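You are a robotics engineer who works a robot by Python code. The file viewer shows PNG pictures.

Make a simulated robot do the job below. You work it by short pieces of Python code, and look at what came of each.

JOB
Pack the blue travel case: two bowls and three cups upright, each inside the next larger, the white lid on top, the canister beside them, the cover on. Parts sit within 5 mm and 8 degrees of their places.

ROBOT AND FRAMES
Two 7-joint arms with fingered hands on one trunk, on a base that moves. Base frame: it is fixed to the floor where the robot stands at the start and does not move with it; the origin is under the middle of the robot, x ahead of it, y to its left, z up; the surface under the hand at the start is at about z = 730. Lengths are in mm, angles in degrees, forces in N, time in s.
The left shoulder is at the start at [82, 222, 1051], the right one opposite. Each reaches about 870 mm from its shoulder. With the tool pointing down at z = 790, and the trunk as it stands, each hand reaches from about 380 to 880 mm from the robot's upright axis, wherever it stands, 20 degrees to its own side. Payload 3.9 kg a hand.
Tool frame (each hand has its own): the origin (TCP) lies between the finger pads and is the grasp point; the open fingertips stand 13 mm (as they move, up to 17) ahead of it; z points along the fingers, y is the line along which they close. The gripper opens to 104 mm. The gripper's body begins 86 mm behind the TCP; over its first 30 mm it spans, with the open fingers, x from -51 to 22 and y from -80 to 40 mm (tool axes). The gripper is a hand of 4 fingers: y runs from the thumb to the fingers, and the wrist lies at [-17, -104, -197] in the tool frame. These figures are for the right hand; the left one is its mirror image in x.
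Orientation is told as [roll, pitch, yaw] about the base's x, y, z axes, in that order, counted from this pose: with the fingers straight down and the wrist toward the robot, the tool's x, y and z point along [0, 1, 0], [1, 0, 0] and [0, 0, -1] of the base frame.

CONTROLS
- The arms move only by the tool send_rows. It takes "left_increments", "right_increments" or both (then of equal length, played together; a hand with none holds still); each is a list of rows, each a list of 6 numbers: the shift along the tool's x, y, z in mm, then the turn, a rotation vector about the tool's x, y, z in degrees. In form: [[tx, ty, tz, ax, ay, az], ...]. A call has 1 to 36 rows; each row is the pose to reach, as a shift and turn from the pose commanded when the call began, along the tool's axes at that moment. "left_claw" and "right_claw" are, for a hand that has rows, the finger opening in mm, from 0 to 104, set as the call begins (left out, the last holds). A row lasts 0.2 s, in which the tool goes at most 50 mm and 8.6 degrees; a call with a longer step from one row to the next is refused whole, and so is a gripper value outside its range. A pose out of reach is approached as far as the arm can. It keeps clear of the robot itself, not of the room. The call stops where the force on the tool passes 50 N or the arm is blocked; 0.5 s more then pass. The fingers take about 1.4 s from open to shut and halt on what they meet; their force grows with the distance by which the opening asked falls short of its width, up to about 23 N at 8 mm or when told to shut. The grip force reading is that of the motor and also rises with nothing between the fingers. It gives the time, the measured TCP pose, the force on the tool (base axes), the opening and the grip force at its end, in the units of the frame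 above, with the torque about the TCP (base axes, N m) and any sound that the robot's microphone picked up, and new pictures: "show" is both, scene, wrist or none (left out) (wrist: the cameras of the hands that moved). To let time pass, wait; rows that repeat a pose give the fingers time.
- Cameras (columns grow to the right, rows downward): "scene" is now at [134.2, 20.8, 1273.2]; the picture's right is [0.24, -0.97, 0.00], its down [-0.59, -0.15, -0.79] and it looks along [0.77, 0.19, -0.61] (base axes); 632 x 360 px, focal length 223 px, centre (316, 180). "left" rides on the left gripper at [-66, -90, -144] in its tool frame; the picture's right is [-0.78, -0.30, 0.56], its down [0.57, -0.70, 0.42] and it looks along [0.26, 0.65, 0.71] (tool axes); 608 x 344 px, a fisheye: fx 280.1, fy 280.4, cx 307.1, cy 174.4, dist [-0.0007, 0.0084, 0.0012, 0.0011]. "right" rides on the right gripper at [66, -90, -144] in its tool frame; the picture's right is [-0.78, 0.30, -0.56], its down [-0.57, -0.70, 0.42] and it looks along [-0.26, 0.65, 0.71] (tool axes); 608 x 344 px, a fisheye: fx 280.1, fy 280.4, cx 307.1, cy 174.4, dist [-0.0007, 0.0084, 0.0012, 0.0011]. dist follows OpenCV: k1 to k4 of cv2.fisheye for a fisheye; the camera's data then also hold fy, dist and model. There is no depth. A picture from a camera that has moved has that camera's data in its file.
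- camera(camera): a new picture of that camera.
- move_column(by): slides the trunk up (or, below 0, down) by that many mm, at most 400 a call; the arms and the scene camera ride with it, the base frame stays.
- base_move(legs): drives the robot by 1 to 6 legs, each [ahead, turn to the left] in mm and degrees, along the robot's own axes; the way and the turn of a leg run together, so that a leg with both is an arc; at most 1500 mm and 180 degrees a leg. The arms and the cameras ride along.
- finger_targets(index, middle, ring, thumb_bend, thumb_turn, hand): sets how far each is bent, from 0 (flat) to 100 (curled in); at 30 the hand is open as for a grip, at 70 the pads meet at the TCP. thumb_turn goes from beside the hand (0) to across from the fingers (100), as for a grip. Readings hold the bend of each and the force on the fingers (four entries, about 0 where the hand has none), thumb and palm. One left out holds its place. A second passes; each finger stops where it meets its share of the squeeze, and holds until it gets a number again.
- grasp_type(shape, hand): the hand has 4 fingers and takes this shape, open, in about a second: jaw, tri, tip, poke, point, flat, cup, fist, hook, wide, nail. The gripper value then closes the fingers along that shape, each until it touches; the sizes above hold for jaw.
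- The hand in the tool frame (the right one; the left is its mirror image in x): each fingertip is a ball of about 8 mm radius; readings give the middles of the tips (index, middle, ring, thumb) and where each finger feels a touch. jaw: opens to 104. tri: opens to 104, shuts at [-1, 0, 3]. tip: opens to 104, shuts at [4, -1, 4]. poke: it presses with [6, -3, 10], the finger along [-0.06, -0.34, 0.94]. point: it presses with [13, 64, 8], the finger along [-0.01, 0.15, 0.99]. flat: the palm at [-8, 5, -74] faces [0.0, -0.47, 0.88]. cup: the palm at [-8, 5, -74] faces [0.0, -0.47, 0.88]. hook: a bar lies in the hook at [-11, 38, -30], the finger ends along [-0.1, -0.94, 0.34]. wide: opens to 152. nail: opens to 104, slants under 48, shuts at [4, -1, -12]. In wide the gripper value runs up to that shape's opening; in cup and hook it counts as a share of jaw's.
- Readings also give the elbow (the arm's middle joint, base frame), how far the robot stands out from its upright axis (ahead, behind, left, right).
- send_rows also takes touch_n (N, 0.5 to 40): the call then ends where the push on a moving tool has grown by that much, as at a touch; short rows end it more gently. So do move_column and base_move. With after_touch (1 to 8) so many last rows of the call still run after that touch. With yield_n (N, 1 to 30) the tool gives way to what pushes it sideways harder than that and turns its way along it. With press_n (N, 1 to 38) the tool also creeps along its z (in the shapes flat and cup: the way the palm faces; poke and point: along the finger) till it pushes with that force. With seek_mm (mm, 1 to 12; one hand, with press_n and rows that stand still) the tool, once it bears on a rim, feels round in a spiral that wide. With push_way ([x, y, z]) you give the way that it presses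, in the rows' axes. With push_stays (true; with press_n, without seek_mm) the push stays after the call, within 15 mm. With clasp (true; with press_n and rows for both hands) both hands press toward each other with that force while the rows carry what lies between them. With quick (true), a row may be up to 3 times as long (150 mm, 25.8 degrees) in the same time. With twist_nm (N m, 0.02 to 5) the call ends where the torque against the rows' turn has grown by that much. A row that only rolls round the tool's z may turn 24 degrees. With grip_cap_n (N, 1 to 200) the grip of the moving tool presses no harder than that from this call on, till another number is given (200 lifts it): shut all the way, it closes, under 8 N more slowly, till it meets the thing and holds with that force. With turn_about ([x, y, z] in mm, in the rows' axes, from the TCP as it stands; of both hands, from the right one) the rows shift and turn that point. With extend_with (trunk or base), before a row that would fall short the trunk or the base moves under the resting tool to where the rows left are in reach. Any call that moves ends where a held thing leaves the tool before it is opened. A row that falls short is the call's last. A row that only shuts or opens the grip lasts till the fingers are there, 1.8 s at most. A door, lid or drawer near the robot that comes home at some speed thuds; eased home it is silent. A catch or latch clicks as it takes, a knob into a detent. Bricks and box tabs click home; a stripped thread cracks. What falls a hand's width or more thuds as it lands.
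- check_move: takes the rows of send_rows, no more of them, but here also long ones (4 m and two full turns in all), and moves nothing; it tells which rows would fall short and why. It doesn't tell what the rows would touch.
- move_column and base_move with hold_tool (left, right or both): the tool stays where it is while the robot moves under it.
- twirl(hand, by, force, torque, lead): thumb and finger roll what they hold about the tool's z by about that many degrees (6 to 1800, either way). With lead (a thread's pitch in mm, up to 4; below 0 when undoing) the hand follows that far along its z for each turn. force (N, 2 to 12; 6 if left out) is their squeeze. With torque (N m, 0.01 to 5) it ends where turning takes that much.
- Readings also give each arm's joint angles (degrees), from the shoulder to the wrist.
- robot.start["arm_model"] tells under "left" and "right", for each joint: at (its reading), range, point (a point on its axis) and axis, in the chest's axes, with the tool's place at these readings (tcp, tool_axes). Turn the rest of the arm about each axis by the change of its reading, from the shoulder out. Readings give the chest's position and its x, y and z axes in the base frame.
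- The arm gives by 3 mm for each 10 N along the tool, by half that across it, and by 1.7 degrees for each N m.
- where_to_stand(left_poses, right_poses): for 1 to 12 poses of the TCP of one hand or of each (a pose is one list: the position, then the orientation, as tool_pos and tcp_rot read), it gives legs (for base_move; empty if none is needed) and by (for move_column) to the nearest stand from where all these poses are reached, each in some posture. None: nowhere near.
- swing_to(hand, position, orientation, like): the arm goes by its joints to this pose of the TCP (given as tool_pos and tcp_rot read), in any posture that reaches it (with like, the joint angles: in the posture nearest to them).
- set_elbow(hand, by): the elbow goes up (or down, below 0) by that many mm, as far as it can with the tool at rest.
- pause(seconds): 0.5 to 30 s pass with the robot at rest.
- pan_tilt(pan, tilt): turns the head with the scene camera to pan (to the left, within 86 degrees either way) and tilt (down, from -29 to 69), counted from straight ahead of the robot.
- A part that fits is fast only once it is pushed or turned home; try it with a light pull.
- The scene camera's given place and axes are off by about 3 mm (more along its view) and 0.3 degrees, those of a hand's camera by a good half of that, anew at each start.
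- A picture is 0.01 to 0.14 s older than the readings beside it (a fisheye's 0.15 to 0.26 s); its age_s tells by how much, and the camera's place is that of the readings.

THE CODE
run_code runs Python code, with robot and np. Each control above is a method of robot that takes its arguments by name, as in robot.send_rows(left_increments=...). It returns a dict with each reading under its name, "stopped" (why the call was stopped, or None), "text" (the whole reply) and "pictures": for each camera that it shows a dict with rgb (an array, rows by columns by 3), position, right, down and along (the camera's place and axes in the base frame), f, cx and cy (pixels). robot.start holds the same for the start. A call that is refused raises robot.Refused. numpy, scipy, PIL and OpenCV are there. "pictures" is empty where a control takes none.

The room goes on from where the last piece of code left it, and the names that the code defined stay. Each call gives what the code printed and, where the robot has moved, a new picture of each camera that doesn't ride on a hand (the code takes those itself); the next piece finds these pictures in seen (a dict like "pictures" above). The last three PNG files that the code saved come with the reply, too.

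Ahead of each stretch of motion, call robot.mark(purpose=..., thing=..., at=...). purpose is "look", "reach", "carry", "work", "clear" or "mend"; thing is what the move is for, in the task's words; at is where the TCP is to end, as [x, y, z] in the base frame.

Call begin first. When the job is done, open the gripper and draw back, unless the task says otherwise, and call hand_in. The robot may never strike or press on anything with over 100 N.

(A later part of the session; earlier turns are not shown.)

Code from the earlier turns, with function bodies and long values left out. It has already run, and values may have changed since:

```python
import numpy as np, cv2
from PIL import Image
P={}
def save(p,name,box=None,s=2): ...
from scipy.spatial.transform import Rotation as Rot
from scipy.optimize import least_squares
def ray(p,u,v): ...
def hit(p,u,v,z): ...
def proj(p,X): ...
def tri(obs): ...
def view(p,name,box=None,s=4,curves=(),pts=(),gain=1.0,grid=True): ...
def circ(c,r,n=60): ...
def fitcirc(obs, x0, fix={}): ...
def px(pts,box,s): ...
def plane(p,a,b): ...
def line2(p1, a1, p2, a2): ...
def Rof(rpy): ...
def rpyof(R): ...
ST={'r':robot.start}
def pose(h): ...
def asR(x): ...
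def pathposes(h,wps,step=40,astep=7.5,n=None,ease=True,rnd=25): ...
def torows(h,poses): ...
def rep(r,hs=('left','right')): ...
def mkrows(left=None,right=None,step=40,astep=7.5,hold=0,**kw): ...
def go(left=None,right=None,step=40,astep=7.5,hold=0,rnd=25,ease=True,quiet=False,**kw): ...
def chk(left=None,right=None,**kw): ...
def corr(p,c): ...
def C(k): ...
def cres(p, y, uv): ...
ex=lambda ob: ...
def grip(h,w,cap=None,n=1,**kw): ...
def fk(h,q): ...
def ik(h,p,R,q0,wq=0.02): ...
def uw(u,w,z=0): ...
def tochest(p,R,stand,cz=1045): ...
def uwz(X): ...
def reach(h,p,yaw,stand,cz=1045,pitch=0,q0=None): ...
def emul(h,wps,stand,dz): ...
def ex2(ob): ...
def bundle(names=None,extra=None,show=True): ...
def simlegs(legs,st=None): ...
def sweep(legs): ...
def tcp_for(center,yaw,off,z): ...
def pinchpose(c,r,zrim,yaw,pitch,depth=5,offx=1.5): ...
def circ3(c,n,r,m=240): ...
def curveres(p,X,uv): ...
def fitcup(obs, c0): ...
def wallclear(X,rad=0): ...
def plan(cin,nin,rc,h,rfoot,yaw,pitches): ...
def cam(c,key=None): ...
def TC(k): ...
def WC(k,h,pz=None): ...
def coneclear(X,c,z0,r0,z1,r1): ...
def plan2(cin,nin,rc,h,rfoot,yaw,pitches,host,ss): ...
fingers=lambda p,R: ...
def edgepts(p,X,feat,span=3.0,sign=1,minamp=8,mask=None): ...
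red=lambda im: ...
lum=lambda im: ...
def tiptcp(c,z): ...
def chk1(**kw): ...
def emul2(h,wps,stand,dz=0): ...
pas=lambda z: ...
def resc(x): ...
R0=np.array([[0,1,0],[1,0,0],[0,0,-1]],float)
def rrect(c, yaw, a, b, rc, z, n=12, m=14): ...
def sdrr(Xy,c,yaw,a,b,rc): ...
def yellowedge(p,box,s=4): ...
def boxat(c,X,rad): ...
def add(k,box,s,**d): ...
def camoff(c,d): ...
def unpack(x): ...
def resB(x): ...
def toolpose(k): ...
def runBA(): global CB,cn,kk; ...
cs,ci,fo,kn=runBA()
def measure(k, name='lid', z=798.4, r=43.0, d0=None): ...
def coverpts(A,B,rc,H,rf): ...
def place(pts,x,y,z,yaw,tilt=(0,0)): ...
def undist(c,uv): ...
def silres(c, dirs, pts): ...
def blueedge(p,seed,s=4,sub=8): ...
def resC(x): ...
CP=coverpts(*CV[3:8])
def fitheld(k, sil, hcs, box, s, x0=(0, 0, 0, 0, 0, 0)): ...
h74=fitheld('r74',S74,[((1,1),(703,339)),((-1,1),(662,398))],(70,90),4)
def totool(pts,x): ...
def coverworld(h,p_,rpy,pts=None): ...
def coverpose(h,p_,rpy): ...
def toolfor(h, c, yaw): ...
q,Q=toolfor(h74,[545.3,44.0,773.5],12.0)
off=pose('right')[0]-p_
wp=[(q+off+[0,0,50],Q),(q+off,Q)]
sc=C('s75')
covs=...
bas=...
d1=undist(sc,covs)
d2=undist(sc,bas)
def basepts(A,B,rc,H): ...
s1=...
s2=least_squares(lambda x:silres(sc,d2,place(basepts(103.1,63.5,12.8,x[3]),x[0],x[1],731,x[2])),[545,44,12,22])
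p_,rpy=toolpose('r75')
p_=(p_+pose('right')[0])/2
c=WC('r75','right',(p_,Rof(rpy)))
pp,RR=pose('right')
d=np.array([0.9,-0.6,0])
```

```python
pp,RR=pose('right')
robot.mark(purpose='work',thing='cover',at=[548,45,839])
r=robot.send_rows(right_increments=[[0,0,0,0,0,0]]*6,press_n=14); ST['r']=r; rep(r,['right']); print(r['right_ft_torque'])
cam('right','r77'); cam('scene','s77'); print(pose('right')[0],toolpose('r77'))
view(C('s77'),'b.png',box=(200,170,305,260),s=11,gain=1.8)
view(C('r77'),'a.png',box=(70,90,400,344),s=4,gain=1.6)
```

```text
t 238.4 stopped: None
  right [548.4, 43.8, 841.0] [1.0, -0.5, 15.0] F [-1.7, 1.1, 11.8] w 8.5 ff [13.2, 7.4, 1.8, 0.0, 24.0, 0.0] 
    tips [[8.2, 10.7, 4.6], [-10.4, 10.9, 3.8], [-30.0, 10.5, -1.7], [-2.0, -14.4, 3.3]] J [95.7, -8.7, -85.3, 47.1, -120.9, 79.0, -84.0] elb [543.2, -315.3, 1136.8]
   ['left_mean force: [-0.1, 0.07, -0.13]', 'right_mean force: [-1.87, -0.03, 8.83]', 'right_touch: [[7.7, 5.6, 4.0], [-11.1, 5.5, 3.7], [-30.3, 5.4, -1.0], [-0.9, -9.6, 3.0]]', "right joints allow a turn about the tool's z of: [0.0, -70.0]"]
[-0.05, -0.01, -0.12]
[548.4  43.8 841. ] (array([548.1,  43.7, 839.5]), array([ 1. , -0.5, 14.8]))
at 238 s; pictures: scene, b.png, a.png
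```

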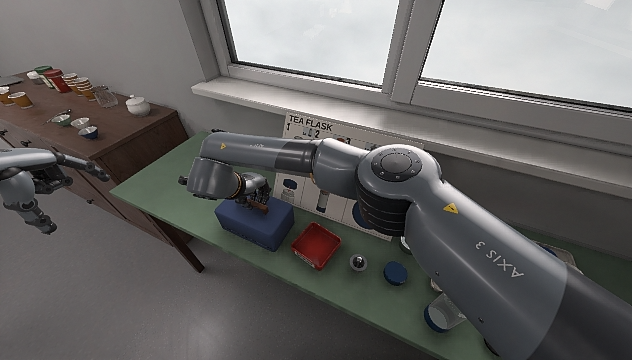

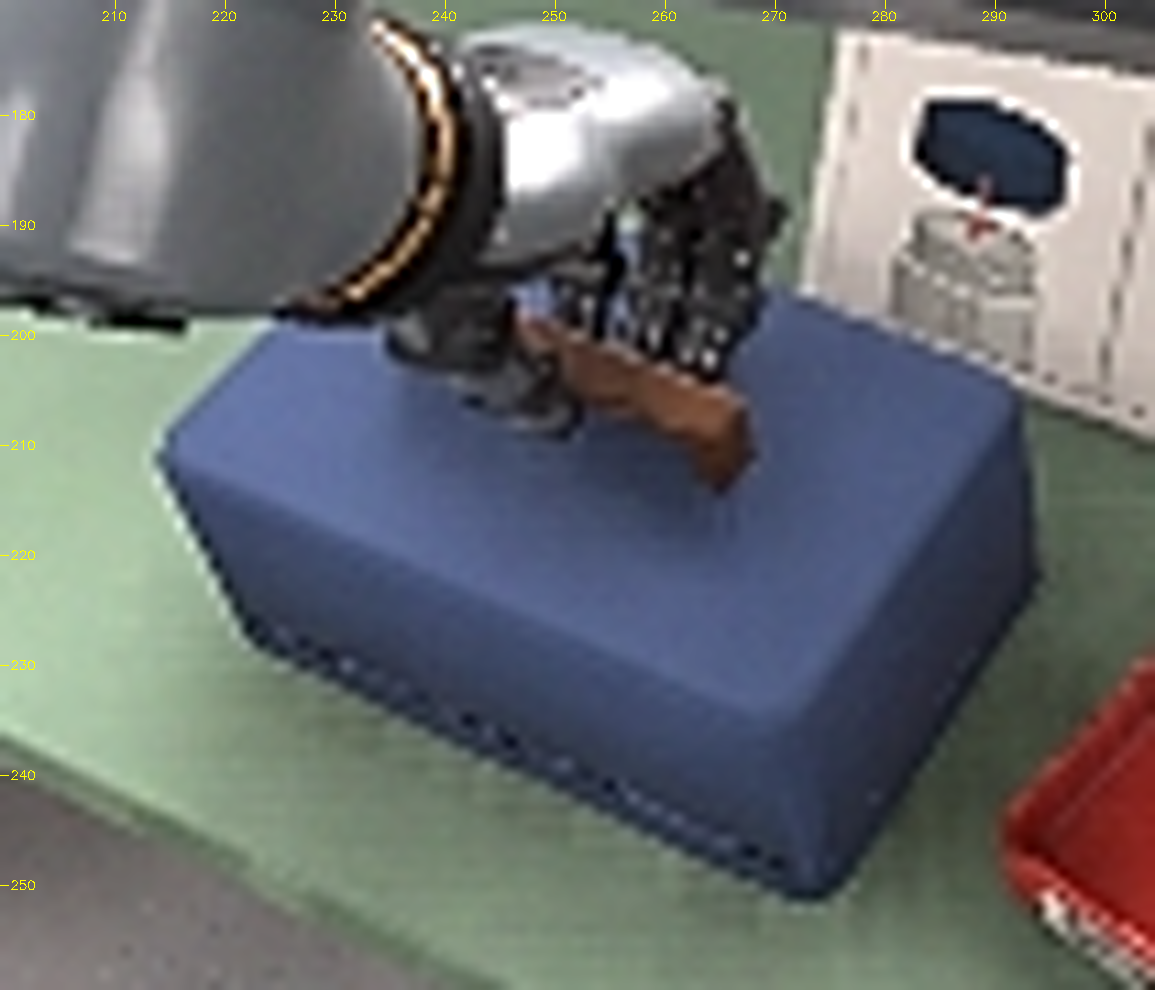

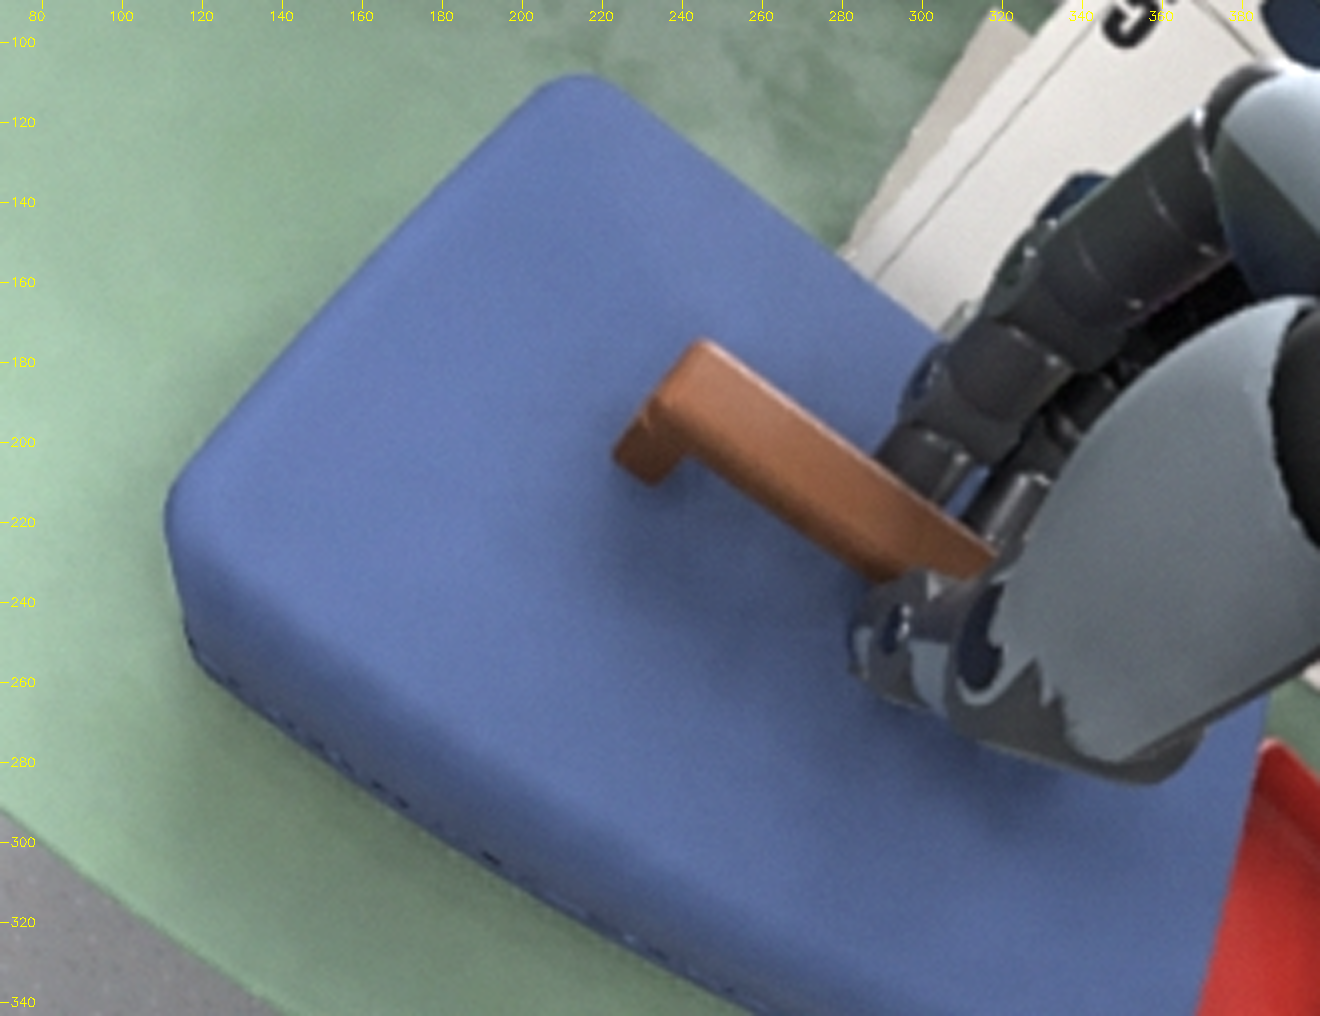

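```python
c69=measure('r69'); c70=measure('r70')
def wallline(xc,z): 
    y_=np.radians(fo[2]); M=np.array([[np.cos(y_),-np.sin(y_)],[np.sin(y_),np.cos(y_)]])
    t_=np.linspace(-85,85,60); return np.c_[np.c_[np.full(60,xc),t_]@M.T+fo[:2],np.full(60,z)]
c61=cs['r61']
view(c61,'a.png',box=(110,110,230,300),s=5.5,gain=2.0,curves=[wallline(-58.6,765.3),wallline(-58.6,751),wallline(-63.5,751),wallline(-63.5,731)])
view(c61,'c.png',box=(130,170,190,250),s=13,gain=2.4,curves=[wallline(-58.6,765.3),wallline(-58.6,751),wallline(-63.5,751),wallline(-63.5,731)])
view(C('r77'),'b.png',box=(105,235,205,320),s=11,gain=2.2)
```

```text
r69 cam off [-1.8  0.4  0.7 -0.4 -0.3  0.1] lid from well [-1.4  0.7] z 799.4358986356352 glass [-0.2 -0.2] rms 1.2463674872730233
r70 cam off [-1.2  2.1 -1.9 -0.1  0.1  0.2] lid from well [0.3 1.4] z 798.5858467480864 glass [0.4 0.1] rms 0.7101111800269702
at 238 s; pictures: a.png, c.png, b.png
```

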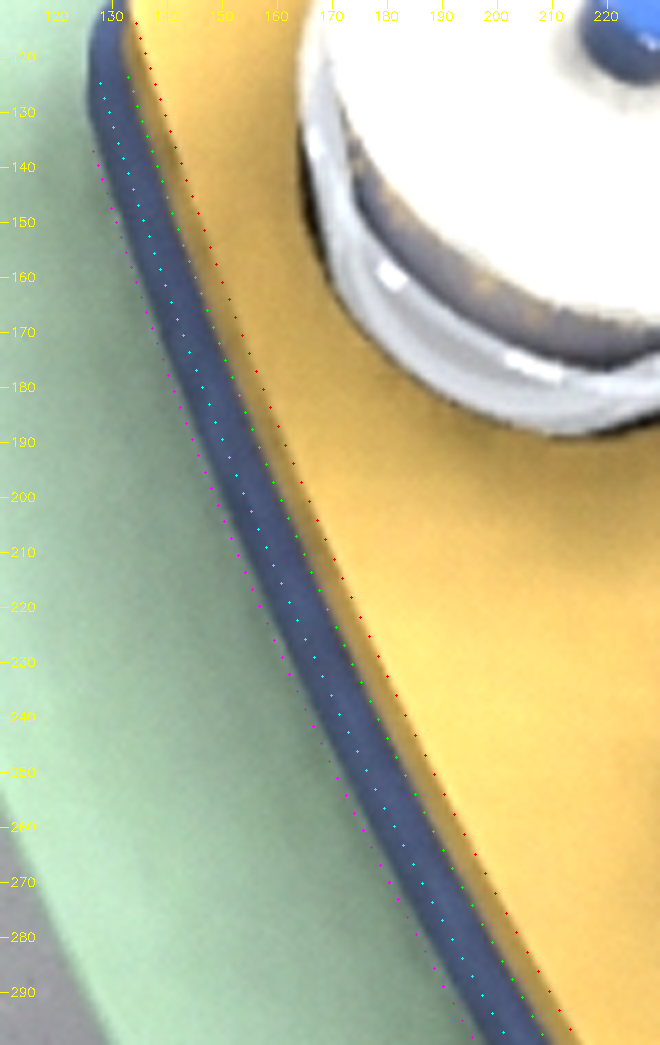

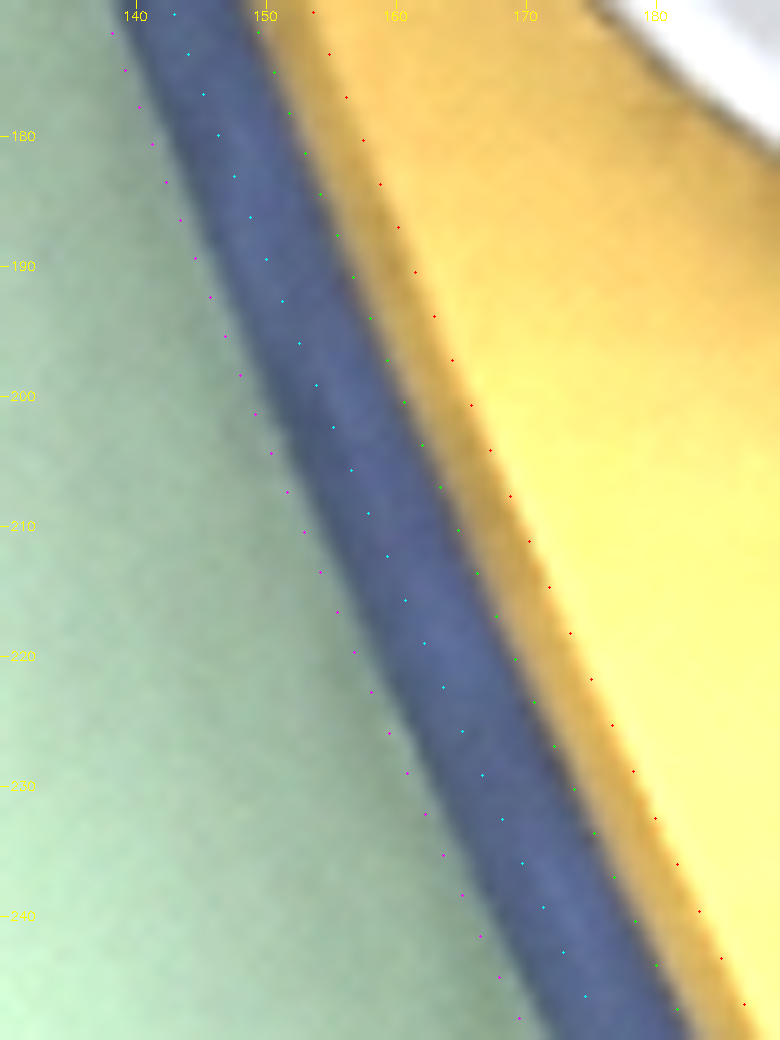

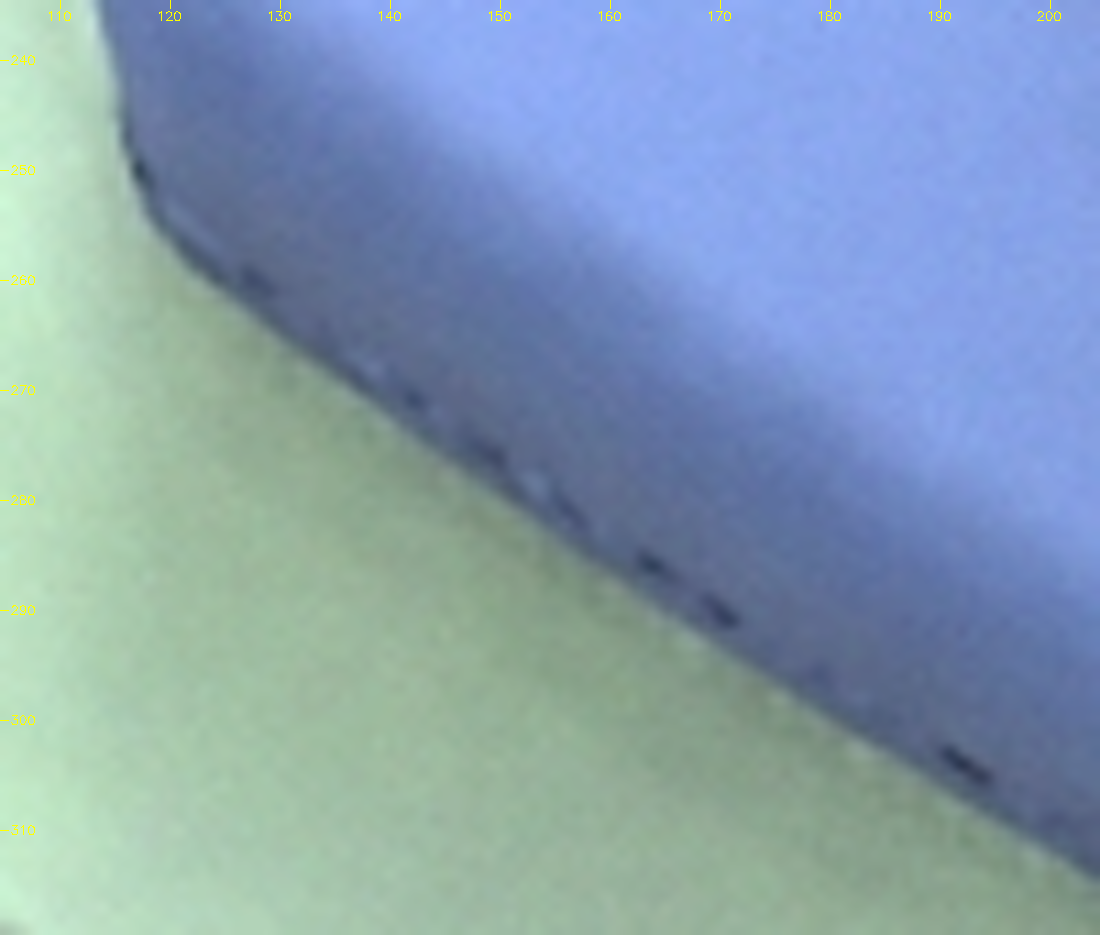

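```python
robot.mark(purpose='clear',thing='cover',at=[600,-260,985])
r=robot.send_rows(right_increments=[[0,0,-3,0,0,0]]*4,right_claw=60); ST['r']=r; rep(r,['right'])
pp,RR=pose('right')
if r['right_width']>35:
    wp=[(pp+[0,0,70],[0,0,15]),([560,-60,965],[0,0,12]),([600,-260,985],[0,0,5])]
    print(chk1(right=wp,step=40))
    r=go(right=wp,step=40)
cam('right','r78'); cam('scene','s78'); print(pose('right')[0])
view(C('s78'),'b.png',box=(200,170,305,260),s=11,gain=1.8)
view(C('r78'),'a.png',s=2.2,gain=1.3)
```

```text
t 239.7 stopped: None
  right [549.9, 44.5, 837.5] [0.7, -0.4, 14.9] F [0.0, -0.3, -0.1] w 45.4 ff [0.1, 0.0, 0.1, 0.1, 0.0, 0.1] 
    tips [[9.9, 33.6, 3.7], [-11.6, 31.9, 3.8], [-31.7, 31.9, 0.7], [-0.4, -36.6, 3.2]] J [95.5, -8.8, -85.5, 47.0, -120.9, 78.9, -84.0] elb [542.6, -320.1, 1135.9]
   ['left_mean force: [-0.16, 0.11, -0.04]', 'right_mean force: [-0.3, -0.21, 1.46]', "right joints allow a turn about the tool's z of: [0.0, -70.0]"]
every row is in reach
t 242.6 stopped: None
  right [598.9, -259.8, 984.6] [0.5, 0.2, 5.1] F [1.1, -0.1, 1.0] w 60.0 ff [0.0, 0.0, 0.0, 0.0, 0.0, 0.1] 
    tips [[9.6, 38.5, 3.8], [-11.4, 38.0, 4.5], [-33.1, 38.3, 1.0], [0.4, -38.9, 3.1]] J [99.4, 55.1, -77.2, 125.4, -106.6, 98.6, -65.8] elb [681.7, -566.5, 1245.0]
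   ["right joints allow a turn about the tool's z of: [270.0, -80.0]"]
[ 598.9 -259.8  984.6]
at 243 s; pictures: scene, b.png, a.png
```

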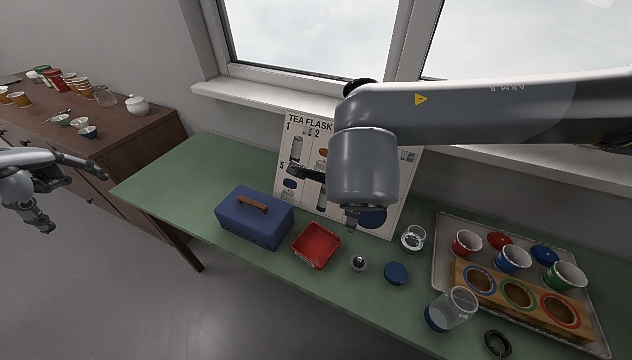

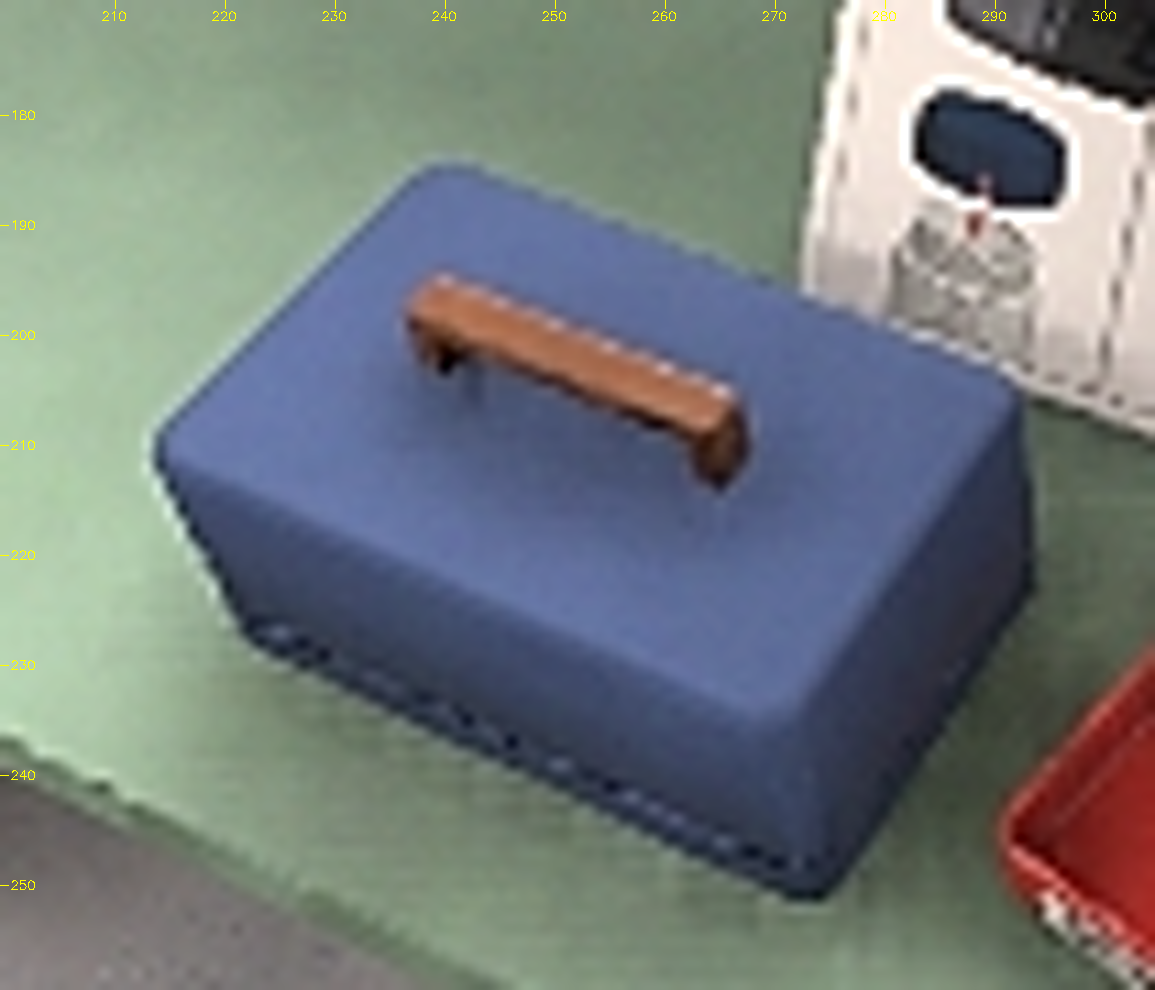

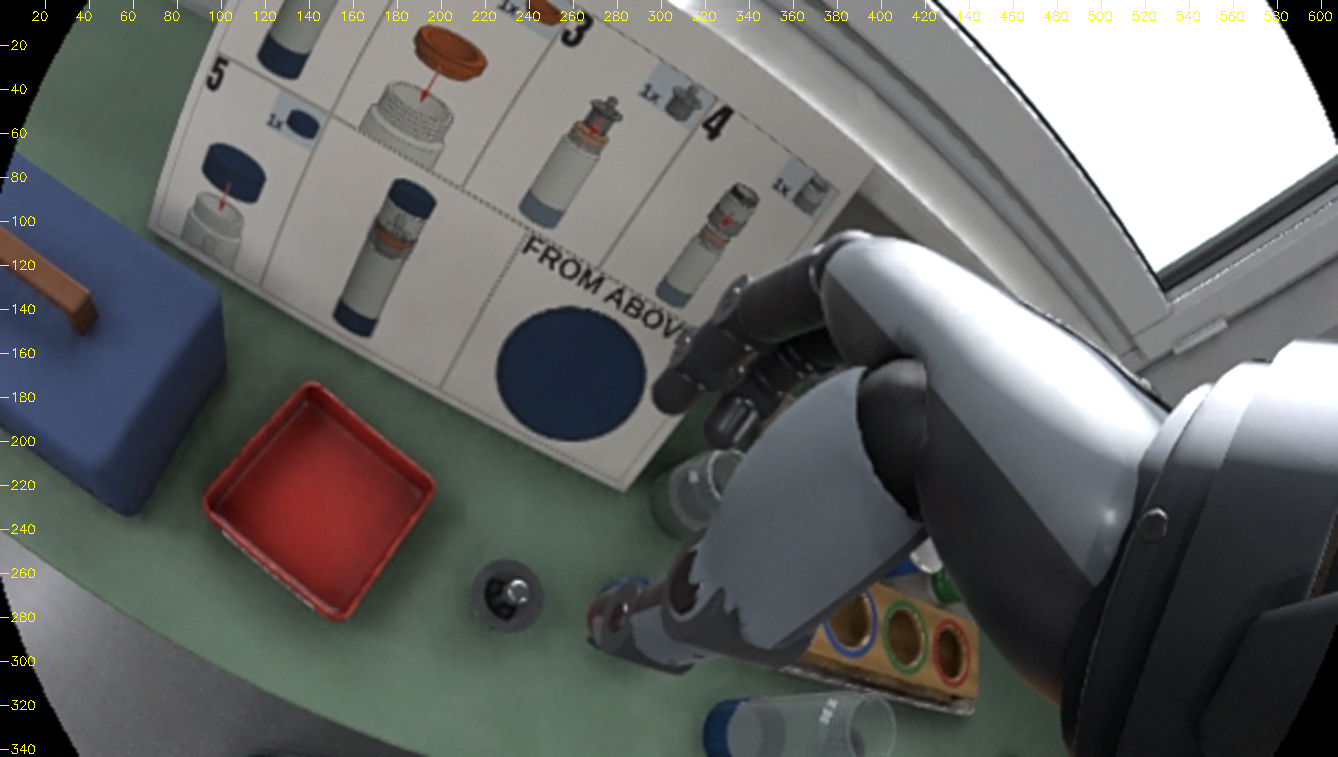

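```python
sc=C('s78')
covs=px([(445,162),(405,182),(320,268),(240,352),(165,425),(152,460),(185,525),(220,590),(480,170),(600,216),(750,275),(900,332),(995,372),(1020,405),(1028,480),(1034,550)],(200,170),11)
d1=undist(sc,covs)
s1=least_squares(lambda x:np.r_[silres(sc,d1,place(CP,x[0],x[1],x[2],x[3])),(x[2]-751)/1.0],[545,44,751,12]); print('cover',s1.x,np.abs(s1.fun).mean(),'case',fo[:3])
cl=place(CP,fo[0],fo[1],751,12)
view(C('r78'),'a.png',box=(0,60,130,250),s=5.5,gain=2,curves=[cl[:170],rrect(fo[:2],12,63.5,103.1,12.8,731)])
a=cv2.resize(P['s67']['rgb'],None,fx=1.6,fy=1.6,interpolation=cv2.INTER_CUBIC); b=cv2.resize(P['s78']['rgb'],None,fx=1.6,fy=1.6,interpolation=cv2.INTER_CUBIC)
Image.fromarray(np.vstack([a[120:],b[120:]])).save('b.png')
print(ST['r']['left_tool_pos'],ST['r']['left_width'],ST['r']['right_width'])
```

```text
cover [546.8  46.8 751.1  11.9] 0.24394057276556888 case [545.3  44.3  12. ]
[270.3, 138.1, 1039.8] 97.9 60.0
at 243 s; pictures: a.png, b.png
```

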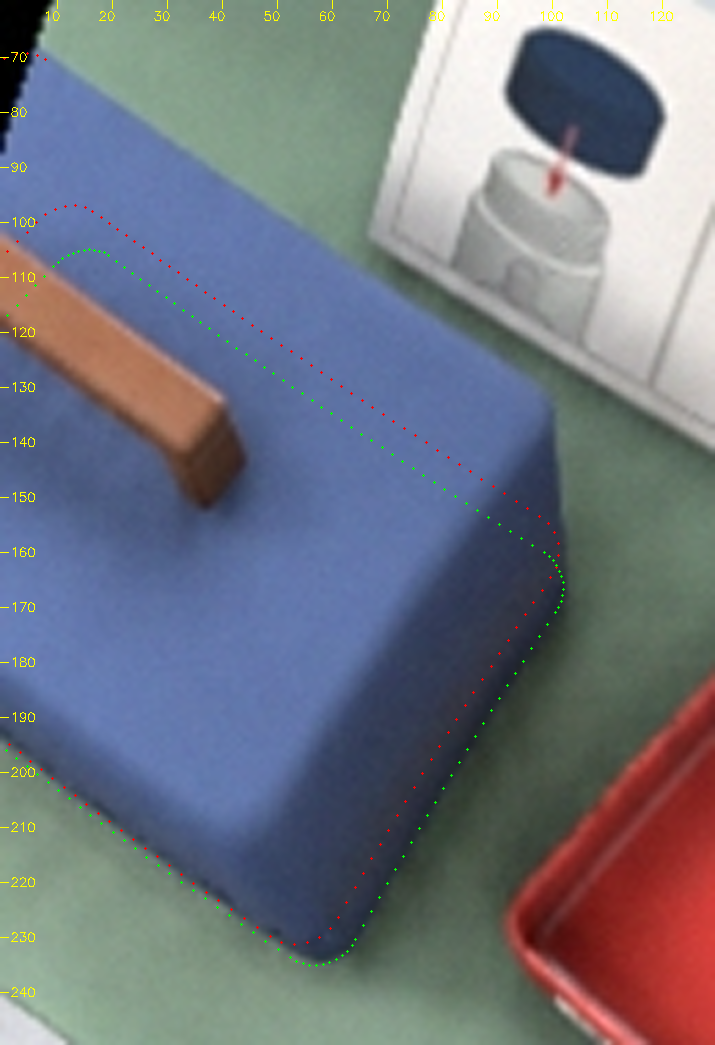

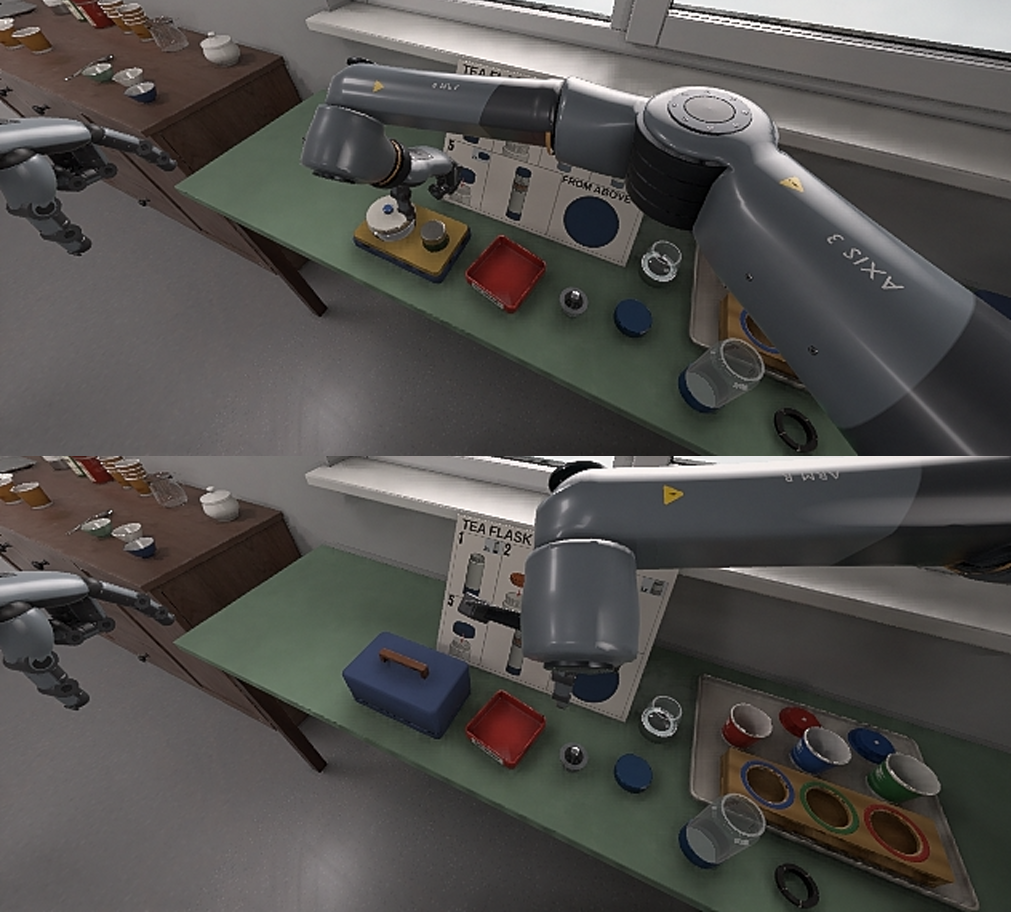

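Request:
hand_in()

```text
Handed in.
```

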